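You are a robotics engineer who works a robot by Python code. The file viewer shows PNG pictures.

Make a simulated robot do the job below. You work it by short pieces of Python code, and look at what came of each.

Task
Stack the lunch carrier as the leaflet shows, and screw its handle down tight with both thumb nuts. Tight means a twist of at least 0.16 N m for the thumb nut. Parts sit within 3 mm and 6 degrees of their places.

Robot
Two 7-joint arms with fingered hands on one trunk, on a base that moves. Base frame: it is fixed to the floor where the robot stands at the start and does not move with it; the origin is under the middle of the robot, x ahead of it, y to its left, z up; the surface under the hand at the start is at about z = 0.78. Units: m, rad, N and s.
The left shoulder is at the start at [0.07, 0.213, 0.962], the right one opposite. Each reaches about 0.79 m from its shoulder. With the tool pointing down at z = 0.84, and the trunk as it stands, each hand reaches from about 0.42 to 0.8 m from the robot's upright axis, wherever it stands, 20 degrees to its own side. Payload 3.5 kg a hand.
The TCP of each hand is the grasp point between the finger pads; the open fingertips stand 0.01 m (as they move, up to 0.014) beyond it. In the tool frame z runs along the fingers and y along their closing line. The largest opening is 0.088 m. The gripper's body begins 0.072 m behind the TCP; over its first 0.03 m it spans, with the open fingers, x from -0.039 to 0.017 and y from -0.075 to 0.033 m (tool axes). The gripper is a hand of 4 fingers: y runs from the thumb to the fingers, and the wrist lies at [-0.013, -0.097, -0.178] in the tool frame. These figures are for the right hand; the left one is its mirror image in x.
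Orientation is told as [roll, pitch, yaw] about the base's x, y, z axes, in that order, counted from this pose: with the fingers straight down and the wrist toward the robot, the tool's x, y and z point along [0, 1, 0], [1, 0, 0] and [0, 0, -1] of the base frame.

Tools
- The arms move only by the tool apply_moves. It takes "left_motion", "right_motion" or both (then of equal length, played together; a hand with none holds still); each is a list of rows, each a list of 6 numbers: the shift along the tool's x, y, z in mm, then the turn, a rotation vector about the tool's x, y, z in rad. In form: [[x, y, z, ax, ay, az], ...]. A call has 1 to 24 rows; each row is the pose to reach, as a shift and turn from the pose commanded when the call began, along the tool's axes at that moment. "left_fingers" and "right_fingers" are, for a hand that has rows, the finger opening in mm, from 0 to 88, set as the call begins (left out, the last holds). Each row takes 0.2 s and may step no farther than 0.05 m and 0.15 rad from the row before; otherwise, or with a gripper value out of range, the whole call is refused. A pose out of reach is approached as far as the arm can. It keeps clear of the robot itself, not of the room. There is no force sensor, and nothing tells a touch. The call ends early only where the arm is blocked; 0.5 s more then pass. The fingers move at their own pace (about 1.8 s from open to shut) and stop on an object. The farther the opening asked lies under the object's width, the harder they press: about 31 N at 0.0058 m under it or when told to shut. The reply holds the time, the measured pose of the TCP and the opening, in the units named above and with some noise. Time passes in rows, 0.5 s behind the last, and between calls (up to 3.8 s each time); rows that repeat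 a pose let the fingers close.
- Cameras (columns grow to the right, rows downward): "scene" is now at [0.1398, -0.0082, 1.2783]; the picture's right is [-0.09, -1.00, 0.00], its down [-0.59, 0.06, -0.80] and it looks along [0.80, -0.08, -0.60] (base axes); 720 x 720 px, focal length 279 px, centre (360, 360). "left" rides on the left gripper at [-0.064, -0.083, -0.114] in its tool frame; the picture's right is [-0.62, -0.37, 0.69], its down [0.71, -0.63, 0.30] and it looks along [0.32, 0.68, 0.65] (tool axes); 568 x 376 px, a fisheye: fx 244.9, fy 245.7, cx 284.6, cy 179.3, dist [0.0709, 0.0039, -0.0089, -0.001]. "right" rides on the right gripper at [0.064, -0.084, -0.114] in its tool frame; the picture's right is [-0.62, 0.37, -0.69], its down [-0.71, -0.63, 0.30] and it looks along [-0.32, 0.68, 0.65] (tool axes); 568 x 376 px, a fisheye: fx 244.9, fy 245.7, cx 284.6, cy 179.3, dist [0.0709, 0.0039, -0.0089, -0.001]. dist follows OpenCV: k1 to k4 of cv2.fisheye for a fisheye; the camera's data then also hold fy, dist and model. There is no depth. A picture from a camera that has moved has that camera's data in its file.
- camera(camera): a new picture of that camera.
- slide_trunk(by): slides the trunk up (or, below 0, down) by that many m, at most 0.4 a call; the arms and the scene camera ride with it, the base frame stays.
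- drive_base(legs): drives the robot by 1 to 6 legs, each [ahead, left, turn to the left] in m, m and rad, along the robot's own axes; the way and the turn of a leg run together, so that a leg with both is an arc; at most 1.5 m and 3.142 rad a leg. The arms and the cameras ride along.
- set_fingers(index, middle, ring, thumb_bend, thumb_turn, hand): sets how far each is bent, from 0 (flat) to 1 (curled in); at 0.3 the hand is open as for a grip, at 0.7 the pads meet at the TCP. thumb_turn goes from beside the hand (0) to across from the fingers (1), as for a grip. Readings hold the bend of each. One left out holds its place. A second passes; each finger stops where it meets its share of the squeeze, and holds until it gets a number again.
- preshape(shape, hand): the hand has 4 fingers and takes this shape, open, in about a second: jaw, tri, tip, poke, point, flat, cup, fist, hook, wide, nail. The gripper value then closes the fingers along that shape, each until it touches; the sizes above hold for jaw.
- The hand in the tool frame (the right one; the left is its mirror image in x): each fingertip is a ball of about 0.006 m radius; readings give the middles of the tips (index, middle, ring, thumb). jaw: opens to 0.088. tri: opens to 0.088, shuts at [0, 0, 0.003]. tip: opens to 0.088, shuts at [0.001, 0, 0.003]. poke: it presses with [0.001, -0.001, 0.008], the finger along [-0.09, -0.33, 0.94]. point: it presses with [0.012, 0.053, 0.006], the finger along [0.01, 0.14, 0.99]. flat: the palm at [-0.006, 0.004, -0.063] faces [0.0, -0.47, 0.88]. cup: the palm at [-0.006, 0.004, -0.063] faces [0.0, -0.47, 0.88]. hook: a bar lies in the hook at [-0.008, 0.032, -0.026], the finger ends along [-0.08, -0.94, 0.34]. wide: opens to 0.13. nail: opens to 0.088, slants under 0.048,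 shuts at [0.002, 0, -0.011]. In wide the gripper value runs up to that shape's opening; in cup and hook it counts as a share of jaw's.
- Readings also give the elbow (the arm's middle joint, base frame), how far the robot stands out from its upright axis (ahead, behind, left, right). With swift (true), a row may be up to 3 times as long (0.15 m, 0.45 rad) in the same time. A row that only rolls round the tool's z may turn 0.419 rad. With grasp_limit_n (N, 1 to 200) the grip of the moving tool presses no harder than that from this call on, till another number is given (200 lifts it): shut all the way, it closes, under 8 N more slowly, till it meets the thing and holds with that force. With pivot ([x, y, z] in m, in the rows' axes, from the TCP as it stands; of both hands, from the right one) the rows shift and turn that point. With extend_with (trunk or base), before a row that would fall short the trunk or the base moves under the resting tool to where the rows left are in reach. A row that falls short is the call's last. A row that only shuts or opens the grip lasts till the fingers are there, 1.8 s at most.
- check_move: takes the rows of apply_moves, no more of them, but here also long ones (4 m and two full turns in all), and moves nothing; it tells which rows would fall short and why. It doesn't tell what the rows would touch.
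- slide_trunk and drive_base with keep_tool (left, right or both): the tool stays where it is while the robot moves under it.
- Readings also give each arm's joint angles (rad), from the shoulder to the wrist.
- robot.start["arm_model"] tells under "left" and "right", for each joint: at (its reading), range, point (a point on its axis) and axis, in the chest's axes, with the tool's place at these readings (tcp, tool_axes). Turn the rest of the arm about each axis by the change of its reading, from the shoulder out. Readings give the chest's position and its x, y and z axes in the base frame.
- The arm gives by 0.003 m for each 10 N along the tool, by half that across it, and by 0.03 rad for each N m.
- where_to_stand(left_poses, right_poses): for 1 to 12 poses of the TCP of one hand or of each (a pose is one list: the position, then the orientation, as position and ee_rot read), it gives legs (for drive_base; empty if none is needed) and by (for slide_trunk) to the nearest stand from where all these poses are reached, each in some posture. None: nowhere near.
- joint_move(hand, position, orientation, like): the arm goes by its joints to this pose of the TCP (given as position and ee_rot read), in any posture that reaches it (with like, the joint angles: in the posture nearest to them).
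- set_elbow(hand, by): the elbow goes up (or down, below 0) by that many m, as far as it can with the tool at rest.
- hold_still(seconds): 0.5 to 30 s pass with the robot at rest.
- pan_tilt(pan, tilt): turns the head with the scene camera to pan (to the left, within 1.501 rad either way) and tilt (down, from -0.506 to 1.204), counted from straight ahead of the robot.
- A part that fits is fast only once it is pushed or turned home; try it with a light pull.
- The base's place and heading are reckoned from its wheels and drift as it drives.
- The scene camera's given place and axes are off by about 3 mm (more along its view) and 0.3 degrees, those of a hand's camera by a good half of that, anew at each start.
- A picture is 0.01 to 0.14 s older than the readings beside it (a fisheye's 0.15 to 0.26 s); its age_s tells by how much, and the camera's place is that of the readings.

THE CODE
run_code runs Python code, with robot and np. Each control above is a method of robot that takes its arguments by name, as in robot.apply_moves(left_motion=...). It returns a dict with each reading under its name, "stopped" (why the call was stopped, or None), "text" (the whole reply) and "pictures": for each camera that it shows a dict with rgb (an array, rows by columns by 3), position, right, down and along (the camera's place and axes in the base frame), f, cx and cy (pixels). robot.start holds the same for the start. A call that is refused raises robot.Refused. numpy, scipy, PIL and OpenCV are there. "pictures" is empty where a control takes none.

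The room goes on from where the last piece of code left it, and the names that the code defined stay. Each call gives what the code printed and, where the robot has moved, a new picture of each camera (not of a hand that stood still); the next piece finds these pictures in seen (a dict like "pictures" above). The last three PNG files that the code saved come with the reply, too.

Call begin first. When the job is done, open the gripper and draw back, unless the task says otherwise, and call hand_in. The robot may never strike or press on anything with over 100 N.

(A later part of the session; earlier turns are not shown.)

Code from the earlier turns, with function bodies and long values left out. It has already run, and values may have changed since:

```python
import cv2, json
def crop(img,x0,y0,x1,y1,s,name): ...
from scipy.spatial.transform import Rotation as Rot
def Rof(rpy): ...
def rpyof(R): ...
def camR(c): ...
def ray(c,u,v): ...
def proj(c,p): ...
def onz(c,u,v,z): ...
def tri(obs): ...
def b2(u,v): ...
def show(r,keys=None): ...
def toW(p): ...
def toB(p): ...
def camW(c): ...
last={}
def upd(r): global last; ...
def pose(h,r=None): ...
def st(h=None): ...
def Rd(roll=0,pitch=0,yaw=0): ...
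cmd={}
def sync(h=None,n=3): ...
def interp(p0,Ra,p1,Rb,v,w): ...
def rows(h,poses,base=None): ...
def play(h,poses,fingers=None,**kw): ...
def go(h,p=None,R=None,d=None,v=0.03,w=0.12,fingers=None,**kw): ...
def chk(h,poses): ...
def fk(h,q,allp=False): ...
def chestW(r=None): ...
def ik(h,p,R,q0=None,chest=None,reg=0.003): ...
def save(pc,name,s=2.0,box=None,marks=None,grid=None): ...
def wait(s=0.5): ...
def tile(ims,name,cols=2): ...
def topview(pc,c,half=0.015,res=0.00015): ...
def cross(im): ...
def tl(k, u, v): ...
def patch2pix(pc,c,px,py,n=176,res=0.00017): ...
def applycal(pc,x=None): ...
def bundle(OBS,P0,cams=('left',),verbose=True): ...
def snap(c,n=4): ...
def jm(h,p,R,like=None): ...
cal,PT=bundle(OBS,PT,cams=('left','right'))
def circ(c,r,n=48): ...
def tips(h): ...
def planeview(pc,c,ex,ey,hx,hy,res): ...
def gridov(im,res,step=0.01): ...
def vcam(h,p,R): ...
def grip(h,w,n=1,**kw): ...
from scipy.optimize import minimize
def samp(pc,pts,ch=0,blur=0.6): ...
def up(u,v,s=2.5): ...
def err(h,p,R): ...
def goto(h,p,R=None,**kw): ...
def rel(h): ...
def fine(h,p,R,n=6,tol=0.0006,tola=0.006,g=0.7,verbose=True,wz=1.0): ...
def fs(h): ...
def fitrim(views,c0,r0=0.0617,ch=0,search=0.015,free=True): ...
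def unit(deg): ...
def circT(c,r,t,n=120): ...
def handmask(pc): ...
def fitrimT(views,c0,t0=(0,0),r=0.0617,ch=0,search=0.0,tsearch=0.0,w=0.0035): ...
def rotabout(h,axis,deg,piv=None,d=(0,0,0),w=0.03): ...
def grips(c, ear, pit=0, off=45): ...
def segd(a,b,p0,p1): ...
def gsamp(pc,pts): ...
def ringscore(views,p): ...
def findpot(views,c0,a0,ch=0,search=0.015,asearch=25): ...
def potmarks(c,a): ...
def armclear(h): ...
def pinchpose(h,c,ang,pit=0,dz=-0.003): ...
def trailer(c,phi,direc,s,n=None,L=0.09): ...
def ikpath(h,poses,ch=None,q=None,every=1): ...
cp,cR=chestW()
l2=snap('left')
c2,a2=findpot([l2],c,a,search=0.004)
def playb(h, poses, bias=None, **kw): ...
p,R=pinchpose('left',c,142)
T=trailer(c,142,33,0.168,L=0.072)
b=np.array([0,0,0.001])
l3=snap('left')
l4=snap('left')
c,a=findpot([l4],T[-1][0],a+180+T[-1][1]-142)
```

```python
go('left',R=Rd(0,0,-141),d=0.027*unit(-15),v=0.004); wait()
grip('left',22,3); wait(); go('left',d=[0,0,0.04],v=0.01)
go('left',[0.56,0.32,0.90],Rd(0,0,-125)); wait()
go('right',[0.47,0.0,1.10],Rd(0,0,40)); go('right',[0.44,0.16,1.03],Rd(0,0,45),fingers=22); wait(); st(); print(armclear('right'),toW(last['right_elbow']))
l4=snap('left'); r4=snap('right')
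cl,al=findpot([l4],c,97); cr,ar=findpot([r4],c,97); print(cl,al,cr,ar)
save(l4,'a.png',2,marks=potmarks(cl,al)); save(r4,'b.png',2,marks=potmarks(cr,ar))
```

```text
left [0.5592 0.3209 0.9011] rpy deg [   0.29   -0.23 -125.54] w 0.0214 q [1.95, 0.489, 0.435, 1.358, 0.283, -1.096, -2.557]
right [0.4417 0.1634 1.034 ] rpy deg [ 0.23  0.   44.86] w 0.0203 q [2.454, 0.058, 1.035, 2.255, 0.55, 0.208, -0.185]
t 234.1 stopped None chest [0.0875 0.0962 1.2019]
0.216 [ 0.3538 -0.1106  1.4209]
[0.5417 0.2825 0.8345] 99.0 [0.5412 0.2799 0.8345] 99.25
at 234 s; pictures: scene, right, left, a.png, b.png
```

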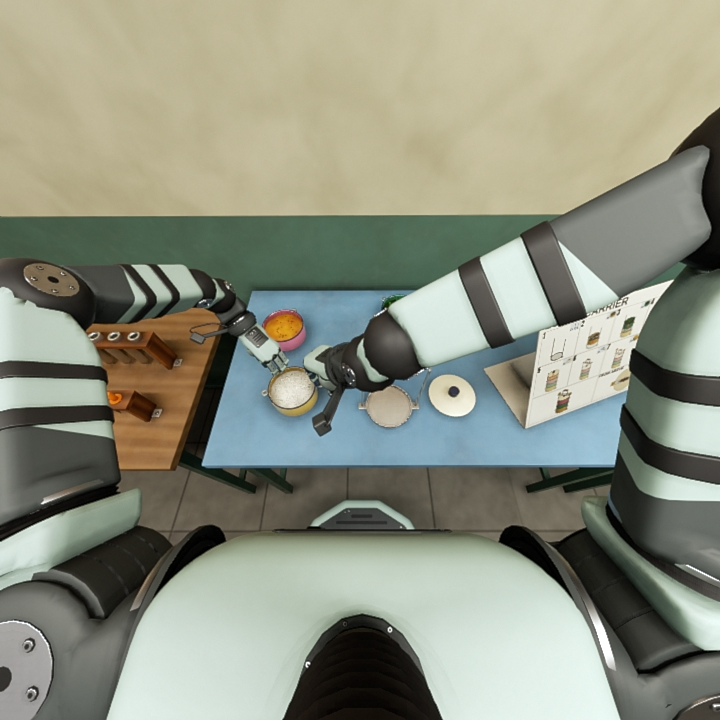

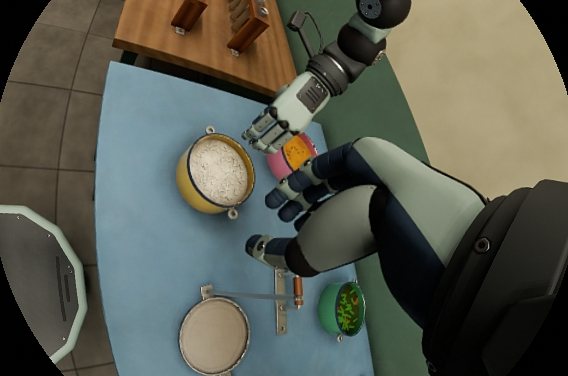

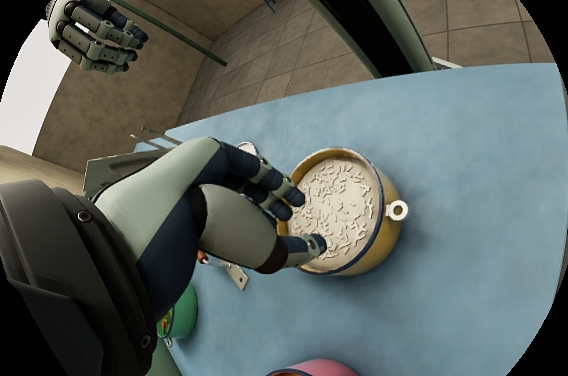

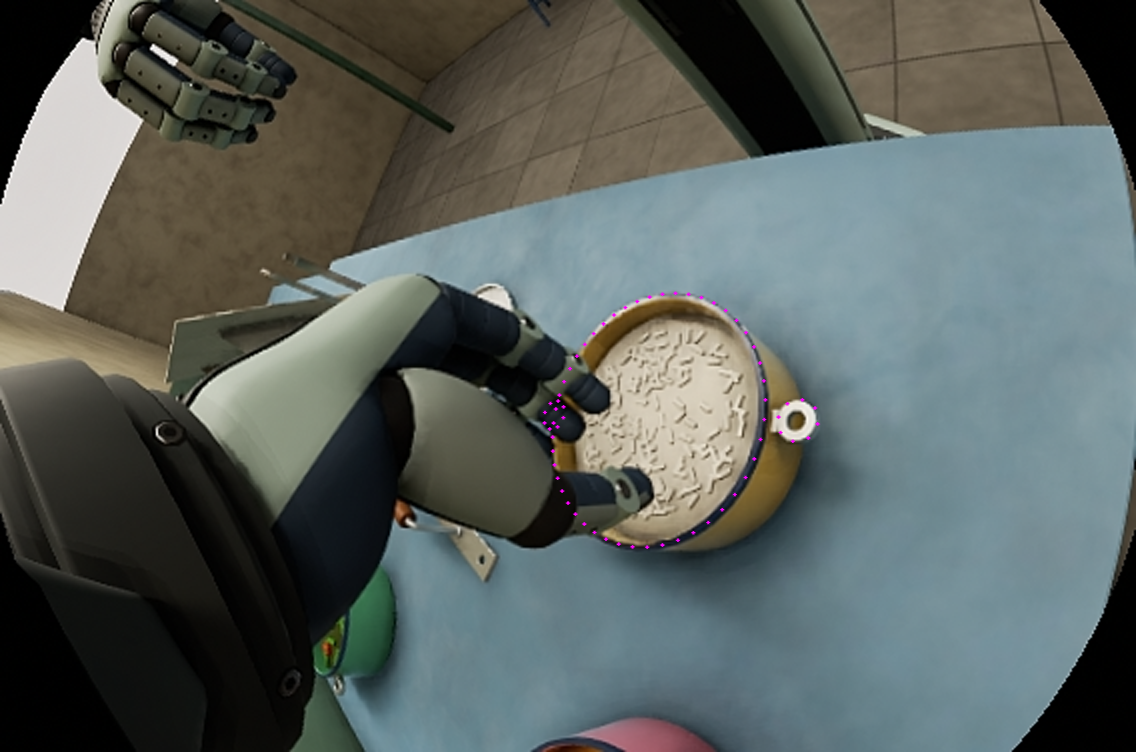

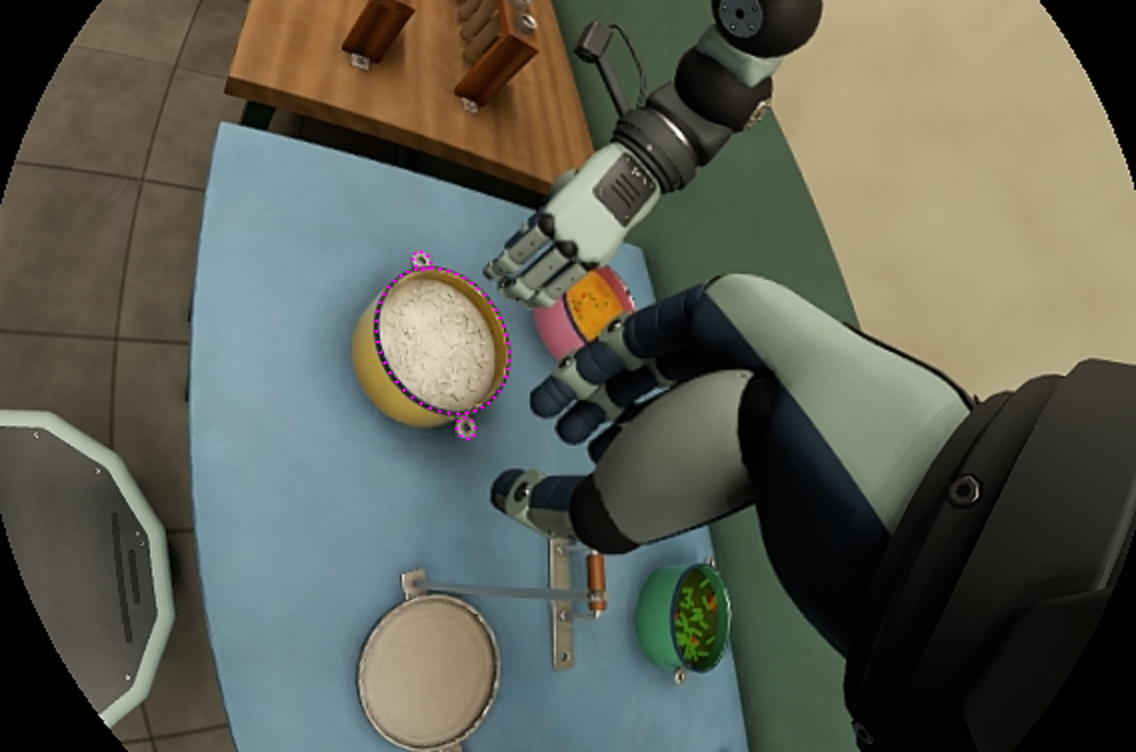

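```python
HS=('left','right')
def play2(PL,PR,fingers=None,**kw):
    PP={'left':PL,'right':PR}
    for i in range(0,len(PL),24):
        a={h+'_motion':rows(h,PP[h][i:i+24]) for h in HS}
        if fingers is not None and i==0: a.update(left_fingers=fingers,right_fingers=fingers)
        r=upd(robot.apply_moves(**a,**kw)); bad=False
        for h in HS:
            cmd[h]=PP[h][i:i+24][-1]; e,ea=err(h,*cmd[h])
            if r['stopped'] or np.linalg.norm(e)>0.01 or np.linalg.norm(ea)>0.06: bad=True; print('!!',h,r['stopped'],e,ea)
        if bad:
            print(r['text'][-700:]); raise RuntimeError('fell short')
    return r
def rigid(d=(0,0,0),rv=(0,0,0),piv=None,v=0.01,w=0.03,ease=True,start=None):
    start=start or cmd
    piv=(start['left'][0]+start['right'][0])/2 if piv is None else np.array(piv)
    d=np.array(d,float); rv=np.radians(np.array(rv,float))
    n=int(max(1,np.ceil(np.linalg.norm(d)/v),np.ceil(np.linalg.norm(rv)/w)))
    if ease and n>3: n=int(np.ceil(n*1.3)); s=np.arange(1,n+1)/n; s=0.5*s+0.5*(0.5-0.5*np.cos(np.pi*s))
    else: s=np.arange(1,n+1)/n
    out={h:[] for h in HS}
    for t in s:
        Q=Rot.from_rotvec(rv*t).as_matrix()
        for h in HS: out[h].append((piv+Q@(start[h][0]-piv)+d*t,Q@start[h][1]))
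    return out['left'],out['right']
def move2(*a,**k): return play2(*rigid(*a,**k))
c=np.array([0.5415,0.2815,0.8345]); a=99.1; OFF=48
G={'left':pinchpose('left',c,a-OFF),'right':pinchpose('right',c,a-OFF+180)}
go('left',G['left'][0]+[0,0,0.05],G['left'][1],v=0.02)
go('right',[0.49,0.22,1.0],G['right'][1],v=0.02); print(armclear('right'))
go('right',G['right'][0]+[0,0,0.05],G['right'][1],v=0.02); print(armclear('right'))
cf=np.array([0.510,0.0235,0.838])
def Gat(cc,aa): return {'left':pinchpose('left',cc,aa-OFF),'right':pinchpose('right',cc,aa-OFF+180)}
way=[G,Gat(np.r_[c[:2],1.055],a),Gat(np.r_[cf[:2],1.055],90),Gat(cf,90)]
print(robot.check_move(**{h+'_motion':rows(h,[g[h] for g in way]) for h in HS})['text'])
st()
l4=snap('left'); r4=snap('right')
cl,al=findpot([l4],c,a,search=0.004); cr,ar=findpot([r4],c,a,search=0.004); print(cl,al,cr,ar)
```

```text
0.179
0.102
every row is in reach
left fingertips at the last pose, as now bent (base frame): [[0.744, 0.032, 0.833], [0.748, 0.017, 0.832], [0.751, 0.005, 0.836], [0.779, 0.036, 0.833]]
right fingertips at the last pose, as now bent (base frame): [[0.662, 0.01, 0.832], [0.665, -0.004, 0.832], [0.67, -0.017, 0.835], [0.629, -0.005, 0.832]]
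left [0.5776 0.3315 0.8822] rpy deg [   0.06   -0.52 -128.97] w 0.0214 q [1.852, 0.422, 0.401, 1.18, 0.234, -1.199, -2.609]
right [0.5012 0.2394 0.881 ] rpy deg [ 0.17 -0.06 51.17] w 0.0203 q [1.953, -0.241, 0.791, 1.733, 0.337, 0.319, -0.536]
t 238.3 stopped None chest [0.0885 0.096  1.2032]
[0.543  0.2822 0.8345] 99.35 [0.5386 0.2779 0.8345] 100.85
at 238 s; pictures: scene, right, left
```

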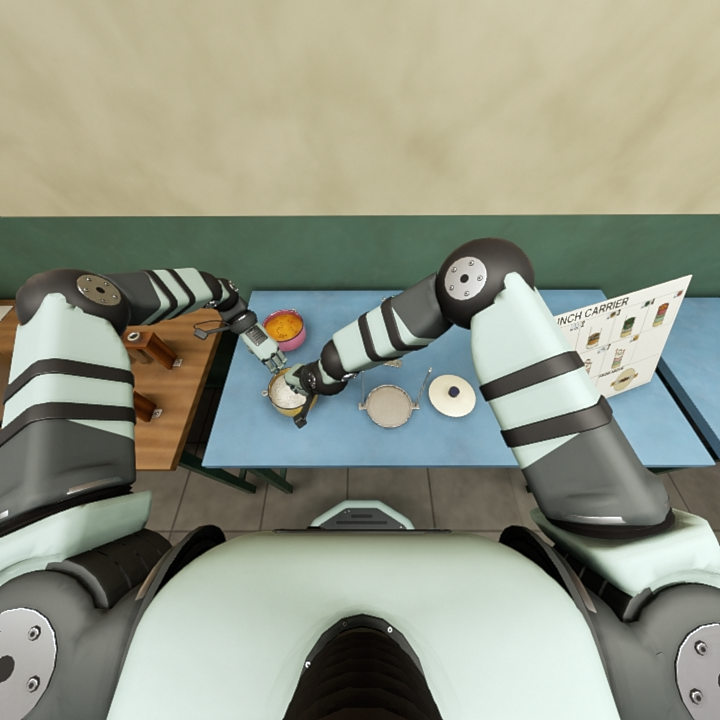

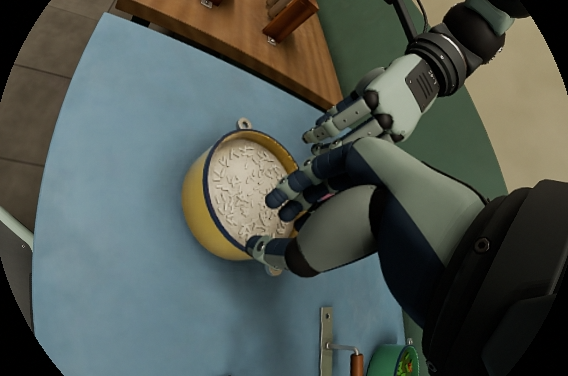

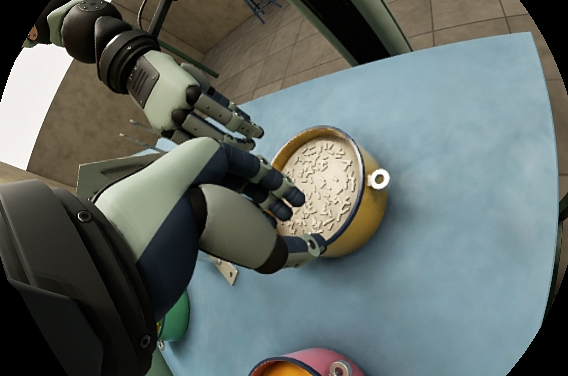

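```python
def fitrim3(views,c0,r=0.0617,ch=0,w=0.0035):
    def f(x):
        t=0
        for v in views:
            a=samp(v,circ(x,r,160),ch); b=samp(v,circ(x,r+w,160),ch); c=samp(v,circ(x,r-w,160),ch)
            t+=np.nansum(np.clip(a-np.minimum(b,c),-60,10))/160
        return t
    out=[]
    for dz in np.arange(-0.006,0.0061,0.001):
        v=views[0]; d=np.array(c0)-v['position']; x0=np.array(c0)+d/d[2]*dz
        s=minimize(lambda y:f(np.r_[y,x0[2]]),x0[:2],method='Nelder-Mead',options=dict(initial_simplex=np.vstack([x0[:2],x0[:2]+0.0007*np.eye(2)]),xatol=3e-5,fatol=1e-2))
        out.append((s.fun,np.r_[s.x,x0[2]]))
    print([round(o[0],1) for o in out]); return min(out,key=lambda o:o[0])[1]
xl=fitrim3([l4],cl); xr=fitrim3([r4],cr); print(xl,xr)
tile([save(l4,None,4.3,box=(250,110,410,280),marks=potmarks(xl,al)),save(r4,None,4.3,box=(165,105,325,285),marks=potmarks(xr,ar)+[tips('left'),tips('right')]),save(r4,None,4.3,box=(240,60,400,220),marks=[tips('left'),tips('right')]),save(l4,None,4.3,box=(170,80,330,240),marks=[tips('left'),tips('right')])],'a.png')
```

```text
[np.float64(-14.5), np.float64(-14.4), np.float64(-14.6), np.float64(-14.5), np.float64(-14.3), np.float64(-14.0), np.float64(-13.7), np.float64(-13.7), np.float64(-13.5), np.float64(-13.5), np.float64(-13.3), np.float64(-12.8), np.float64(-12.3)]
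[np.float64(-23.4), np.float64(-24.4), np.float64(-24.7), np.float64(-24.7), np.float64(-24.5), np.float64(-23.3), np.float64(-21.5), np.float64(-19.8), np.float64(-17.5), np.float64(-15.8), np.float64(-14.7), np.float64(-13.5), np.float64(-13.1)]
[0.5417 0.2797 0.8305] [0.541  0.2803 0.8305]
at 238 s; pictures: a.png
```

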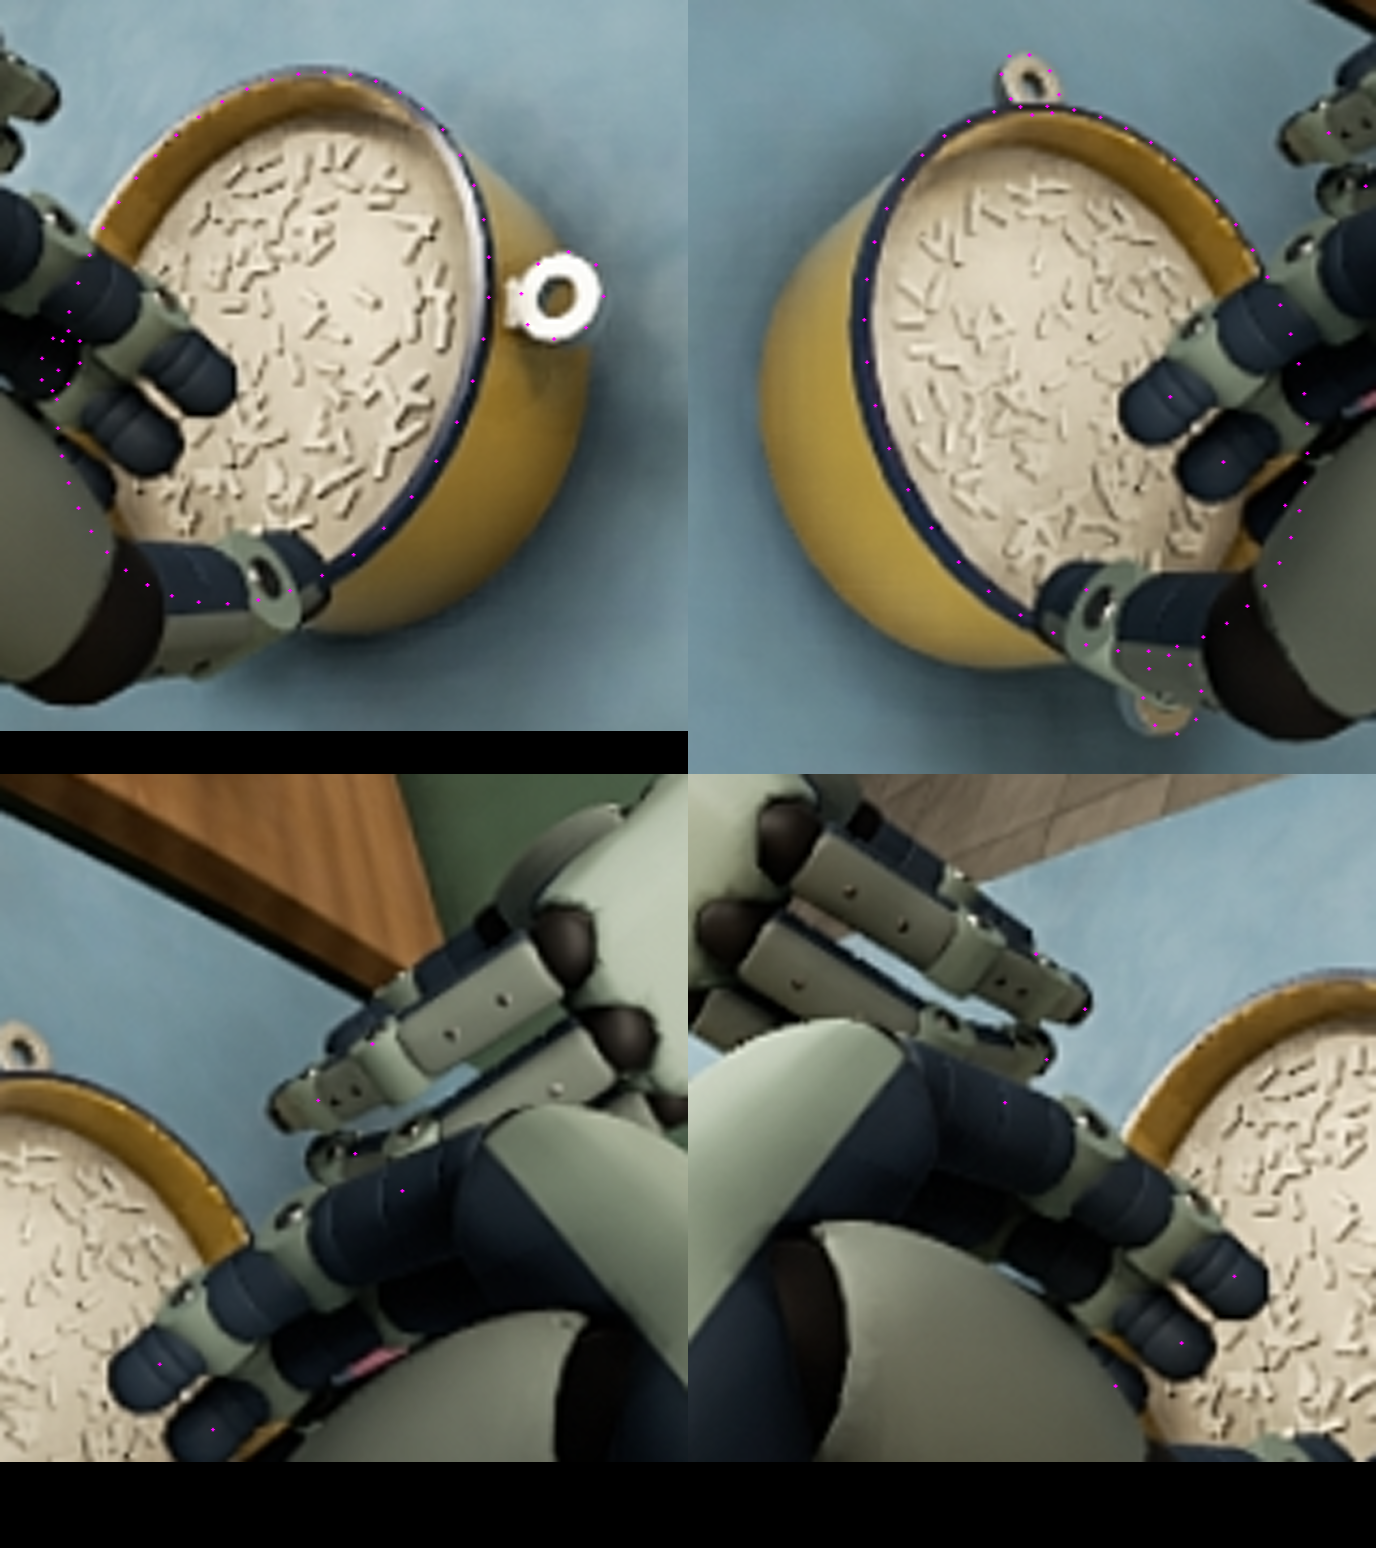

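```python
def fine2(G,n=4,tol=0.0007,g=0.7,tola=0.008):
    for i in range(n):
        E={h:err(h,*G[h]) for h in HS}
        if all(np.linalg.norm(E[h][0])<tol and np.linalg.norm(E[h][1])<tola for h in HS): break
        if any(np.linalg.norm(E[h][0])>0.012 for h in HS): raise RuntimeError('far %s'%E)
        N={h:[(cmd[h][0]+E[h][0]*(g if np.linalg.norm(E[h][0])>tol else 0),Rot.from_rotvec(E[h][1]*(g if np.linalg.norm(E[h][1])>tola*0.7 else 0)).as_matrix()@cmd[h][1])]*2 for h in HS}
        play2(N['left'],N['right'])
    print('fine2',i,[(h,(err(h,*G[h])[0]*1000).round(1),np.degrees(err(h,*G[h])[1]).round(1)) for h in HS])
def shiftG(G,d): return {h:(G[h][0]+np.array(d),G[h][1]) for h in G}
c=np.array([0.5413,0.2805,0.8337]); a=99.7; G=Gat(c,a)
move2(d=[0,0,-0.028],v=0.008); fine2(shiftG(G,[0,0,0.022])); print(armclear('right'))
move2(d=[0,0,-0.021],v=0.005); fine2(G,n=3); print(armclear('right'))
l4=snap('left'); r4=snap('right')
tile([save(l4,None,4.3,box=(230,90,390,280),marks=potmarks(c,a)+[tips('left')]),save(r4,None,4.3,box=(175,90,335,280),marks=potmarks(c,a)+[tips('right')])],'a.png')
```

```text
fine2 3 [('left', array([ 0.8,  1.1, -1.4]), array([ 0.1,  0.1, -0.3])), ('right', array([0.8, 0.2, 0.4]), array([ 0.3, -0.1, -0.2]))]
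0.091
fine2 2 [('left', array([ 0.9,  0.3, -1.3]), array([ 0.2, -0. ,  0.1])), ('right', array([-0.4, -2. , -0.8]), array([-0.1, -0. , -0.2]))]
0.086
at 247 s; pictures: scene, right, left, a.png
```

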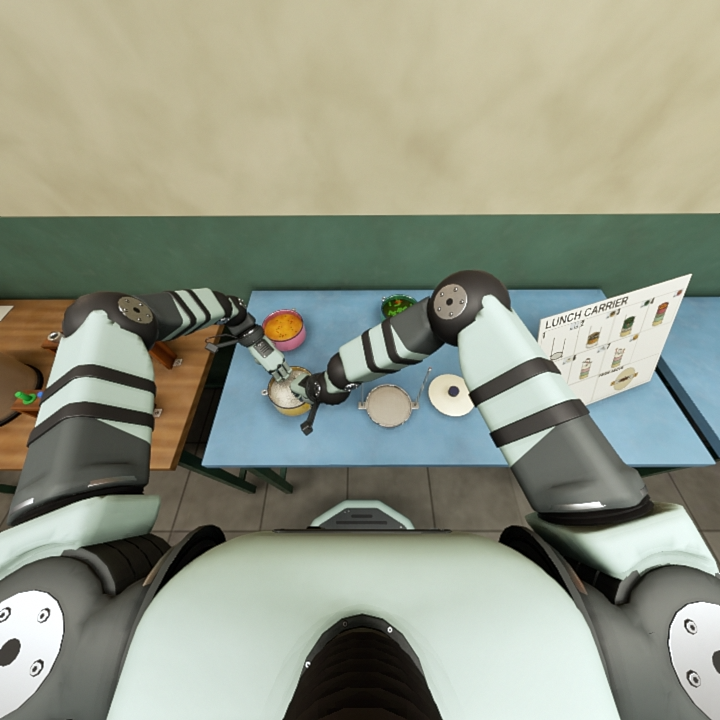

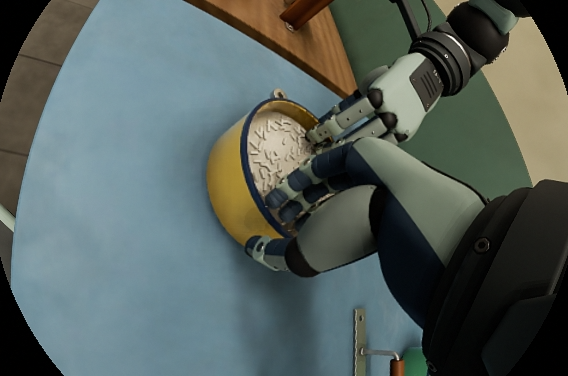

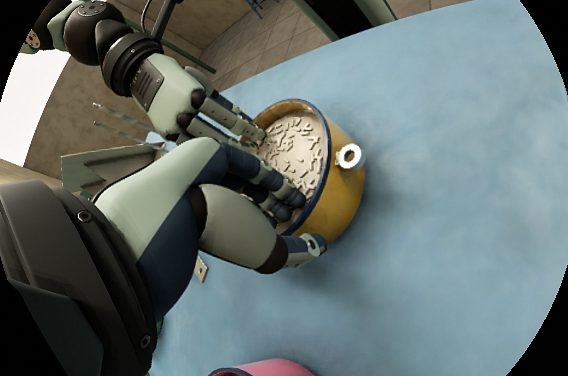

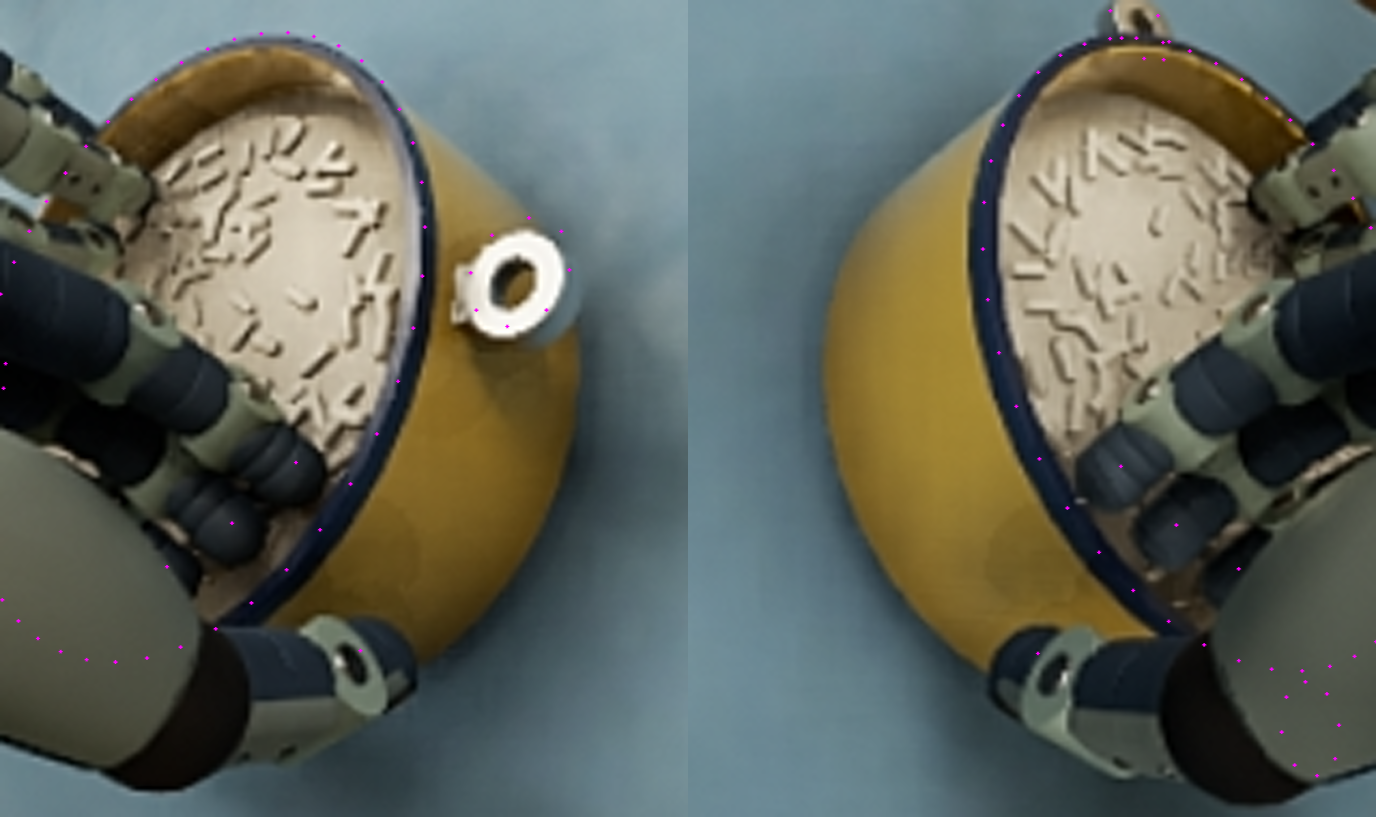

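```python
def grip2(w,n=3,**k): return play2([cmd['left']]*n,[cmd['right']]*n,fingers=w,**k)
move2(d=[0,0,-0.001]); grip2(0); wait(); fs('left'); fs('right')
l5=snap('left'); r5=snap('right')
move2(d=[0,0,0.02],v=0.004); wait(1); fs('left'); fs('right')
l6=snap('left'); r6=snap('right')
tile([save(l5,None,3.5,box=(220,90,410,280)),save(r5,None,3.5,box=(155,80,345,280)),save(l6,None,3.5,box=(220,90,410,280)),save(r6,None,3.5,box=(155,80,345,280))],'a.png')
```

```text
w 0.0 [0.71, 0.71, 0.7, 0.69, 1.0] [[-4.8, 3.3, 3.1], [6.5, 3.3, 1.1], [22.8, 4.8, -0.1], [-1.4, -6.4, 2.1]] z [0.5765 0.3295 0.8308] (array([-0.6, -1.7,  3.3]), array([-0.37,  0.03, -0.55]))
w 0.0002 [0.71, 0.71, 0.69, 0.72, 1.0] [[4.4, 3.7, 2.3], [-8.3, 3.4, 2.1], [-23.6, 6.8, 1.3], [0.1, -5.5, 2.4]] z [0.5036 0.2364 0.8312] (array([1.2, 3.1, 4.3]), array([ 0.06, -0.11,  0.29]))
w 0.0 [0.71, 0.71, 0.7, 0.69, 1.0] [[-4.6, 4.0, 3.4], [8.7, 3.2, 1.1], [23.6, 6.8, -0.3], [-1.4, -6.4, 2.1]] z [0.5769 0.3291 0.8472] (array([-0.2, -2.1, -0.3]), array([-0.21,  0.04, -0.5 ]))
w 0.0002 [0.71, 0.71, 0.69, 0.72, 1.0] [[4.4, 3.9, 1.8], [-10.8, 3.9, 3.0], [-24.1, 7.9, 0.2], [-1.2, -4.8, 2.7]] z [0.503  0.2355 0.8465] (array([ 0.5,  2.1, -0.4]), array([0.03, 0.13, 0.46]))
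at 252 s; pictures: scene, right, left, a.png
```

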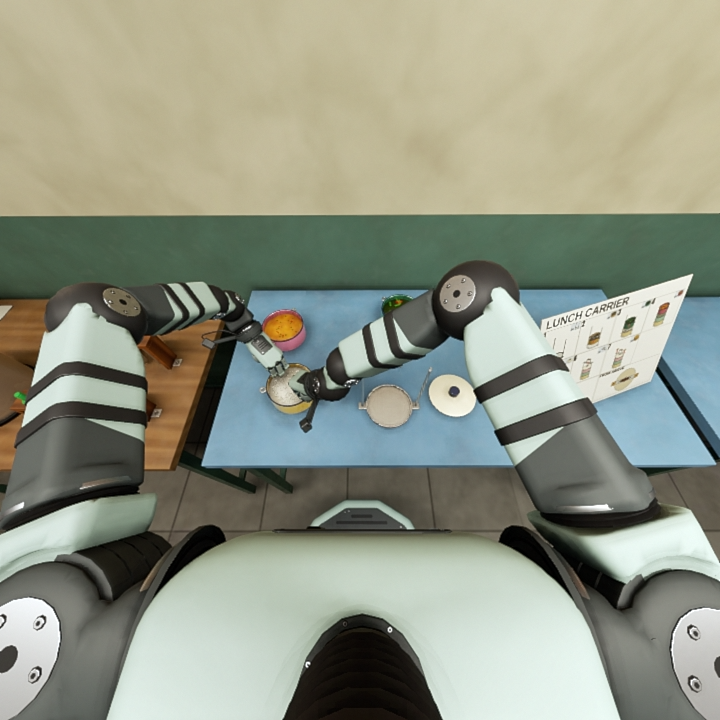

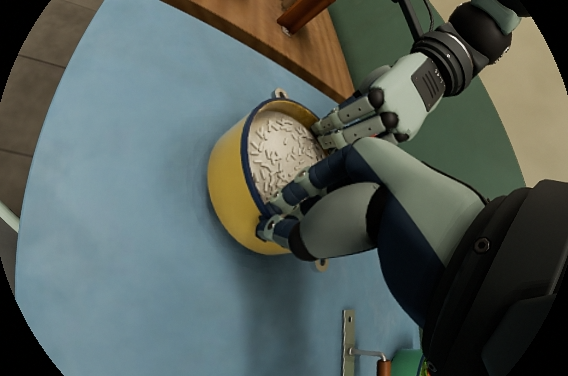

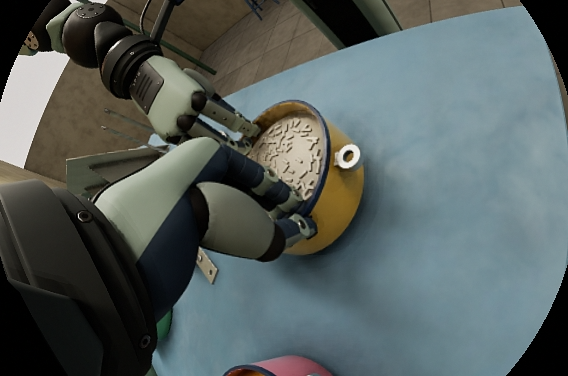

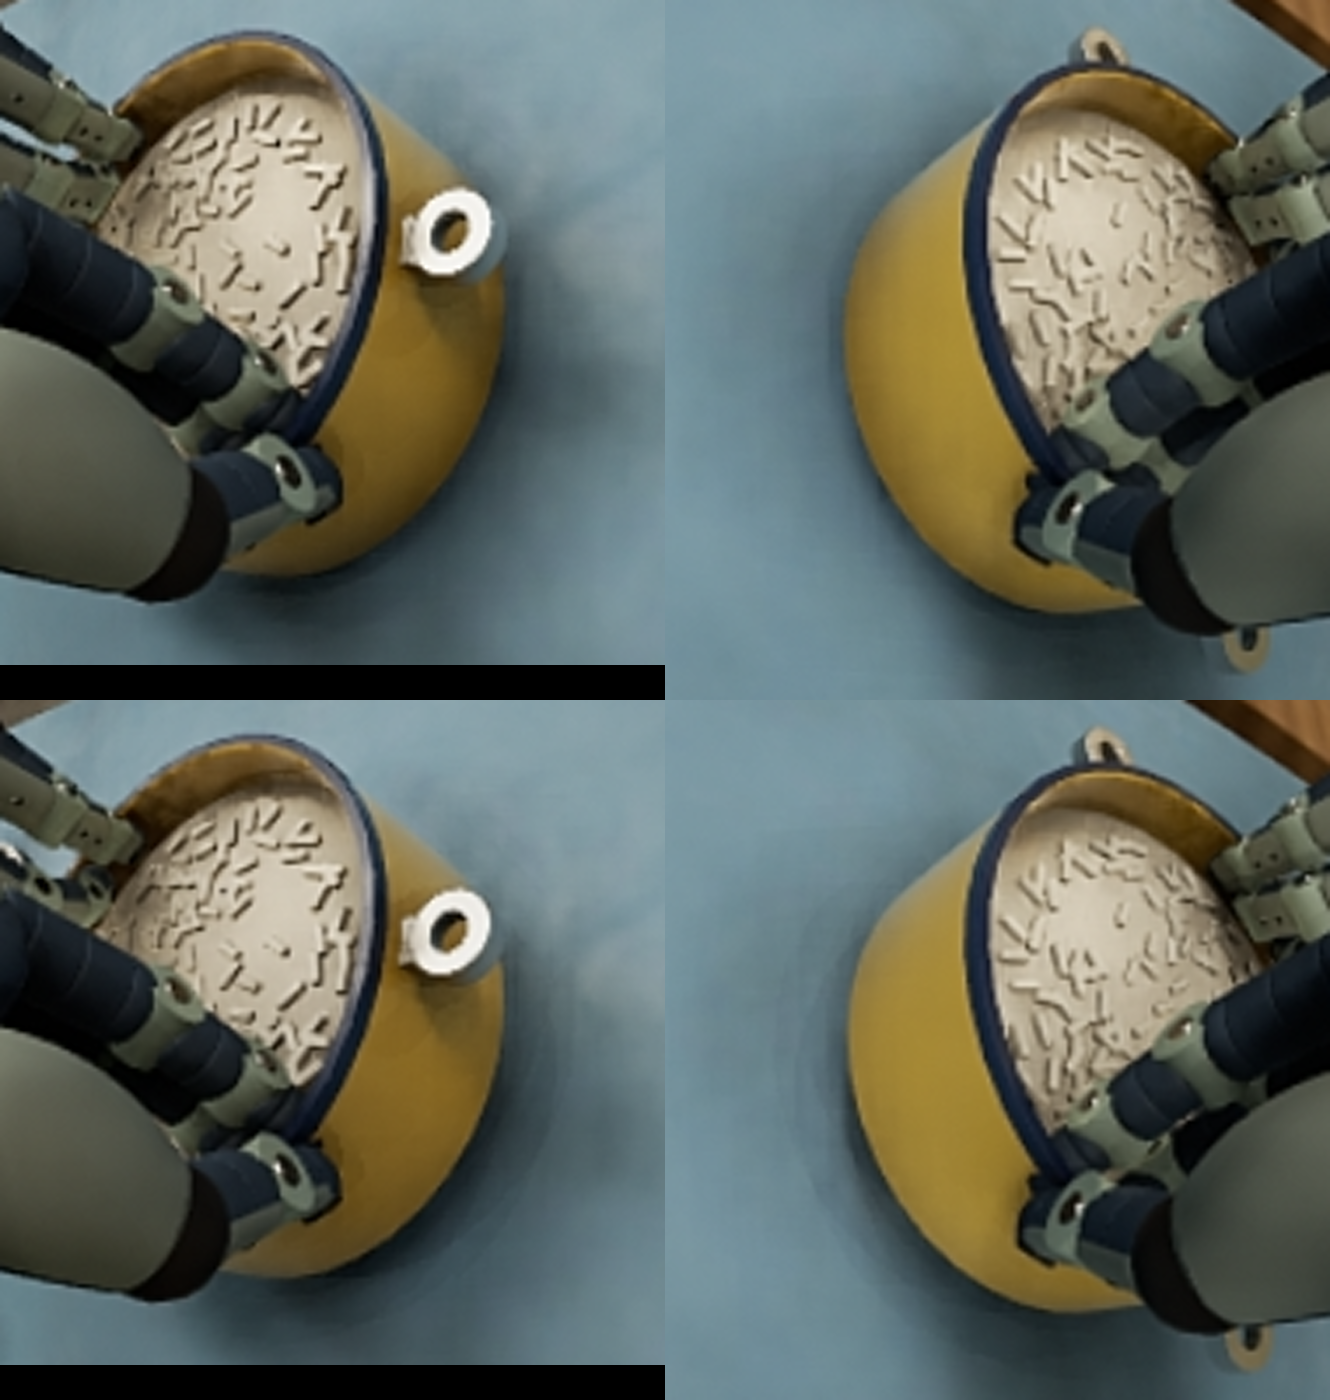

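```python
def shiftof(A,B,box):
    x0,y0,x1,y1=box; a=cv2.cvtColor(A['rgb'],cv2.COLOR_RGB2GRAY).astype(np.float32); b=cv2.cvtColor(B['rgb'],cv2.COLOR_RGB2GRAY).astype(np.float32)
    m=8; t=cv2.resize(a[y0:y1,x0:x1],None,fx=4,fy=4,interpolation=cv2.INTER_CUBIC); s=cv2.resize(b[y0-m:y1+m,x0-m:x1+m],None,fx=4,fy=4,interpolation=cv2.INTER_CUBIC)
    r=cv2.matchTemplate(s,t,cv2.TM_CCOEFF_NORMED); _,mx,_,loc=cv2.minMaxLoc(r); return (np.array(loc)/4-m).tolist(),round(mx,2)
def slip(refl,refr):
    l=snap('left',2); r=snap('right',2)
    print('slip L',shiftof(refl,l,(312,135,358,175)),'R',shiftof(refr,r,(236,125,275,185)),'dist',round(np.linalg.norm(pose('left')[0]-pose('right')[0]),4),'dz',round(pose('left')[0][2]-pose('right')[0][2],4),'clear',armclear('left'),armclear('right'),'t',last['time']); return l,r
wait(6); slip(l6,r6)
move2(d=[0,0,0.04],v=0.008); slip(l6,r6)
```

```text
slip L ([0.0, 0.75], 0.99) R ([0.0, 0.0], 0.99) dist 0.1194 dz 0.0007 clear 0.3 0.088 t 258.5
slip L ([0.0, 1.0], 0.98) R ([0.0, 0.0], 0.99) dist 0.1204 dz 0.0011 clear 0.303 0.1 t 260.3
at 260 s; pictures: scene, right, left
```

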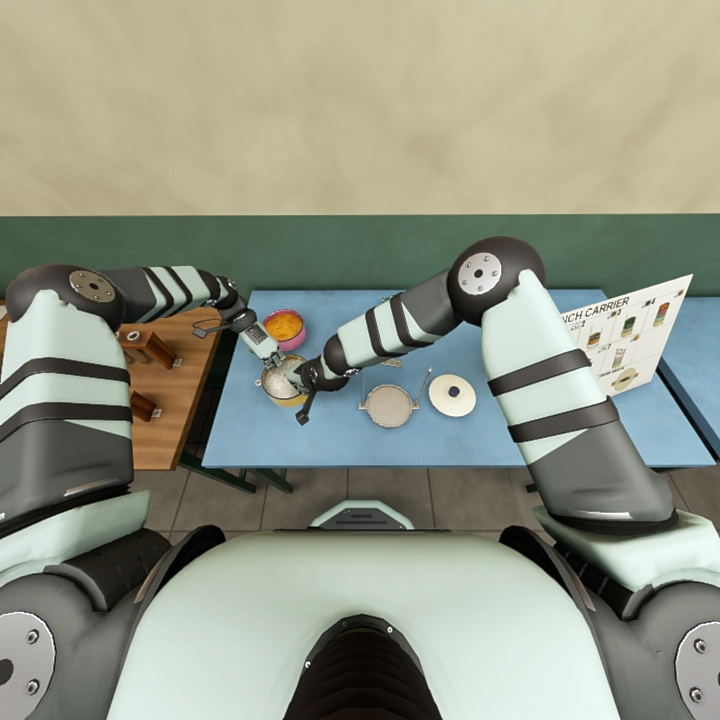

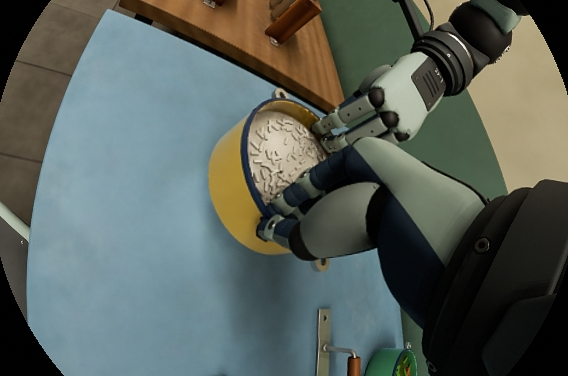

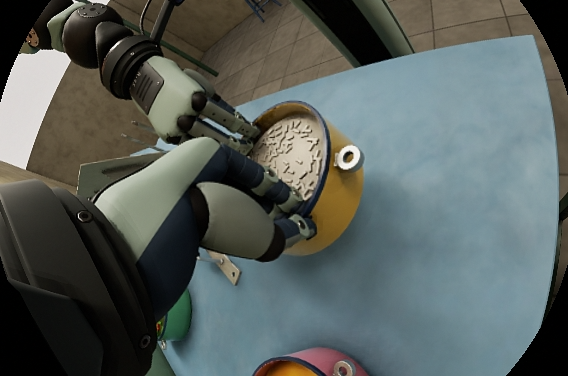

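```python
move2(d=[0,0,0.085],v=0.01); slip(l6,r6)
move2(d=[0,0,0.08],v=0.01); slip(l6,r6)
mid=lambda:(pose('left')[0]+pose('right')[0])/2
print(mid())
d=np.array([0.5088,0.024,0])-mid(); d[2]=0
print(robot.check_move(**dict(zip(('left_motion','right_motion'),[rows(h,P[-1:]) for h,P in zip(HS,rigid(d=d,rv=[0,0,-9.7]))])))['text'][:200])
move2(d=d/2,rv=[0,0,-4.85],v=0.01); slip(l6,r6)
move2(d=d/2,rv=[0,0,-4.85],v=0.01); wait(); slip(l6,r6); st()
l7=snap('left'); r7=snap('right')
tp=[PT['tipL'],PT['tipR']]
tile([save(l7,None,3.5,box=(230,90,430,290),marks=tp),save(r7,None,3.5,box=(175,80,375,330),marks=tp)],'a.png')
```

```text
slip L ([-0.25, 1.5], 0.97) R ([-0.25, -0.5], 0.98) dist 0.1194 dz 0.0012 clear 0.326 0.156 t 263.0
slip L ([-0.5, 2.0], 0.96) R ([0.0, 0.0], 0.99) dist 0.12 dz 0.0009 clear 0.365 0.226 t 265.6
[0.5402 0.2818 1.0518]
every row is in reach
left fingertips at the last pose, as now bent (base frame): [[0.757, 0.036, 1.051], [0.762, 0.022, 1.052], [0.762, 0.008, 1.054], [0.768, 0.034, 1.052]]
right fingertips at the l
slip L ([0.0, 1.5], 0.97) R ([0.5, 0.0], 0.98) dist 0.1196 dz 0.0023 clear 0.274 0.221 t 269.5
slip L ([0.25, 2.5], 0.96) R ([-0.75, -0.5], 0.96) dist 0.1198 dz 0.0017 clear 0.229 0.223 t 273.7
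left [0.5515 0.0635 1.0526] rpy deg [   0.      0.   -138.25] w 0.0 q [2.112, 0.028, 0.791, 1.241, 0.194, -1.265, -2.054]
right [ 0.4639 -0.0182  1.0509] rpy deg [-0.   -0.11 42.17] w 0.0002 q [2.569, 0.78, 0.777, 2.48, 0.616, 0.091, -0.707]
t 273.7 stopped None chest [0.0876 0.093  1.2014]
at 274 s; pictures: scene, right, left, a.png
```

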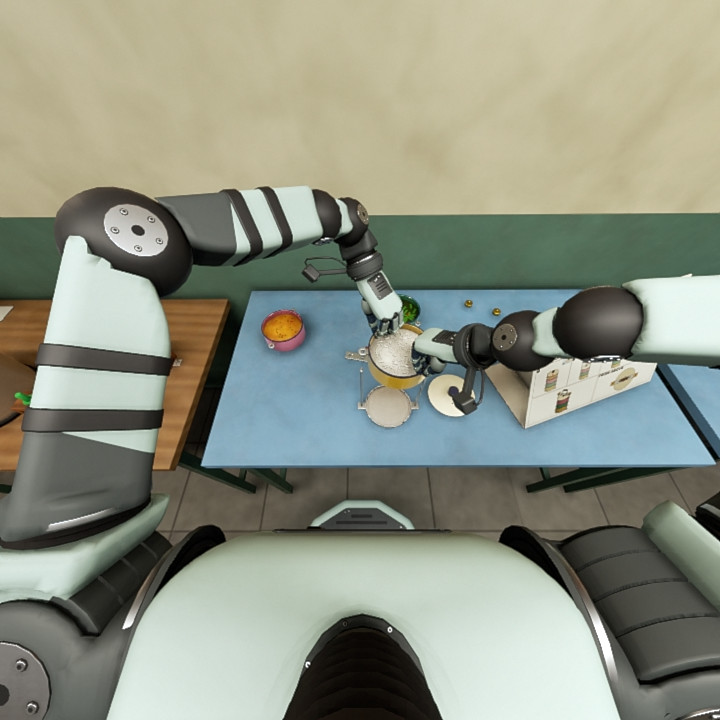

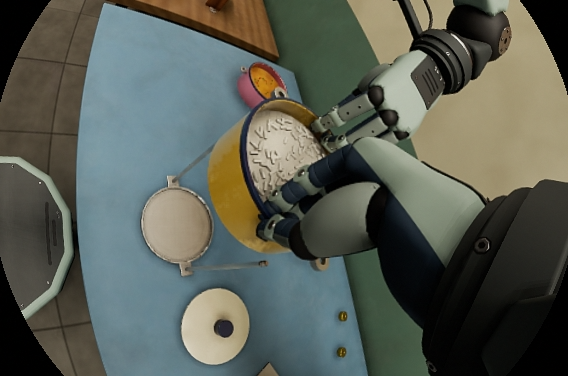

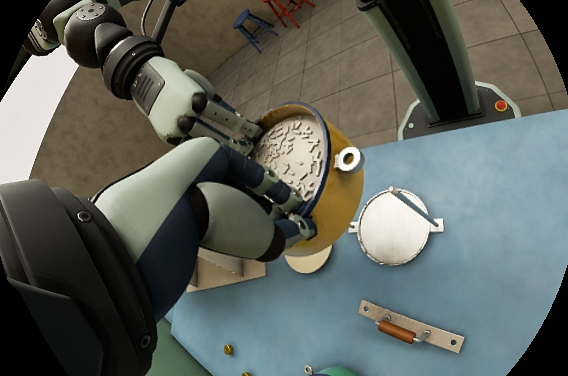

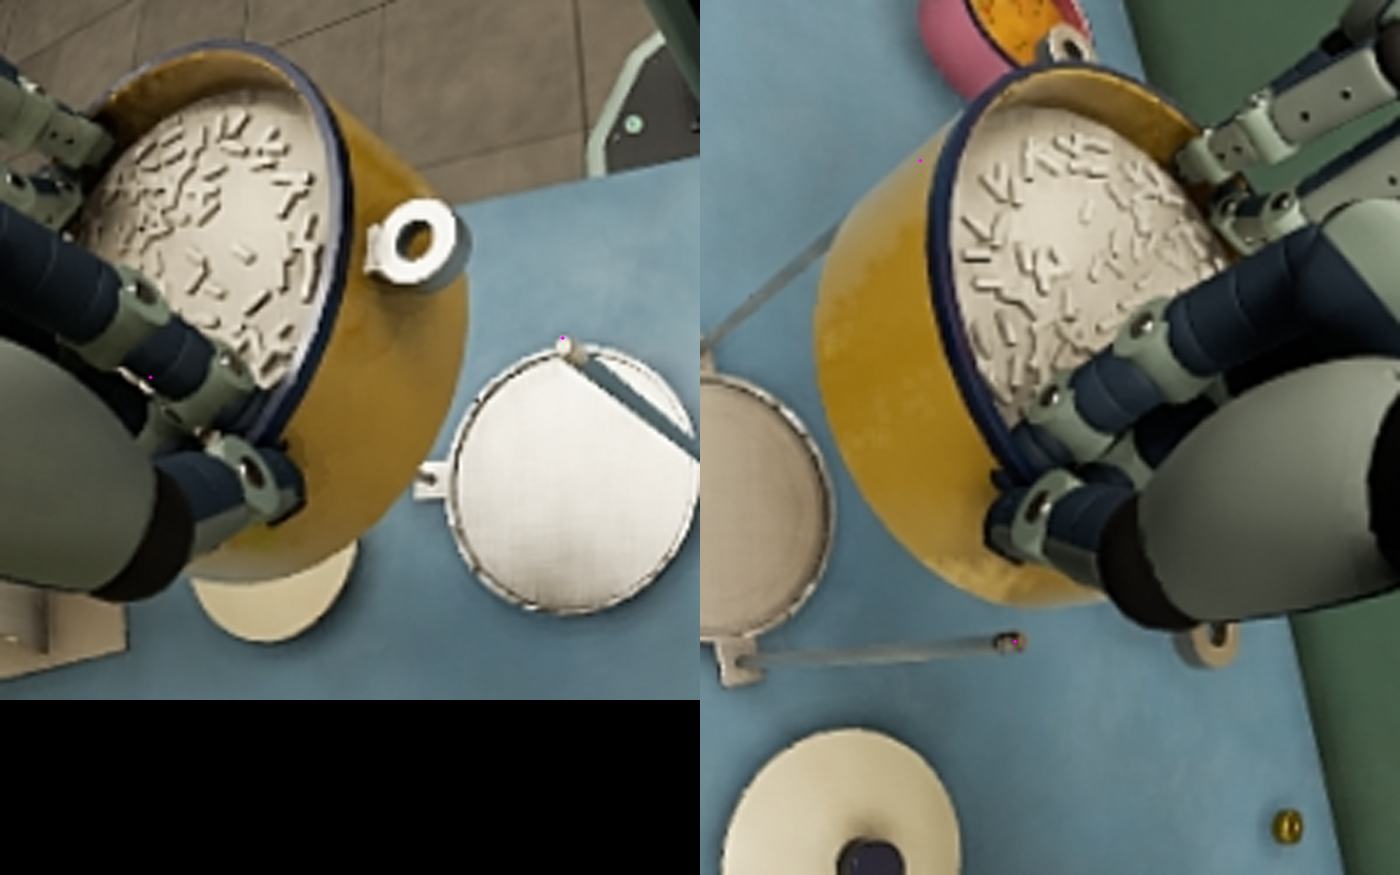

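```python
def patch(pc,c,rs=(),half=0.014,res=0.00008,extra=()):
    im=topview(pc,c,half,res).copy(); n=im.shape[0]; m=(n-1)/2
    o=im.copy()
    for r in rs: cv2.circle(o,(int(m*16),int(m*16)),int(r/res*16),(255,0,255),1,cv2.LINE_AA,4)
    for k in range(-20,21):
        x=int(round(m+k*0.002/res))
        cv2.line(o,(x,0),(x,6 if k else 14),(255,255,0),1); cv2.line(o,(0,x),(6 if k else 14,x),(255,255,0),1)
    cv2.circle(o,(int(m),int(m)),1,(255,0,255),-1)
    return cv2.addWeighted(o,0.7,im,0.3,0)
def fitcirc(pc,p0,rs,search=0.002):
    def f(x): return -np.mean([np.sqrt(gsamp(pc,circ(np.r_[x,p0[2]],r,40))).mean() for r in rs])
    g=np.arange(-search,search+1e-9,0.0003)
    x0=min((np.array(p0[:2])+[a,b] for a in g for b in g),key=f)
    s=minimize(f,x0,method='Nelder-Mead',options=dict(initial_simplex=np.vstack([x0,x0+0.0002*np.eye(2)]),xatol=1e-5,fatol=1e-3))
    return np.r_[s.x,p0[2]]
ER=(0.0086,0.0043)
DZ={'left':0.8308-0.8256,'right':0.8312-0.8256}
eL0=fitcirc(l5,onz(l5,347.5,156,0.8256),ER); eR0=fitcirc(r5,onz(r5,321.5,262,0.8256),ER); print(eL0,eR0,np.linalg.norm(eL0-eR0))
eL=fitcirc(l7,onz(l7,348,158,pose('left')[0][2]-DZ['left']),ER); eR=fitcirc(r7,onz(r7,321,262,pose('right')[0][2]-DZ['right']),ER); print(eL,eR,np.linalg.norm(eL-eR))
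tL=onz(l7,390.7,188.2,0.9795); tR=onz(r7,265.5,263,0.9795); print(tL,tR,np.linalg.norm(tL-tR))
tile([patch(l5,eL0,ER),patch(r5,eR0,ER),patch(r5,eL0,ER),patch(l7,eL,ER),patch(r7,eR,ER),patch(r7,eL,ER),patch(l7,tL,[0.0025]),patch(r7,tR,[0.0025])],'a.png',3)
```

```text
[0.5314 0.3523 0.8256] [0.5522 0.2092 0.8256] 0.14462608484682998
[0.5118 0.0927 1.0474] [ 0.5128 -0.0537  1.0453] 0.1464632166320505
[0.5122 0.0952 0.9795] [ 0.511  -0.0508  0.9795] 0.14599373891883594
at 274 s; pictures: a.png
```

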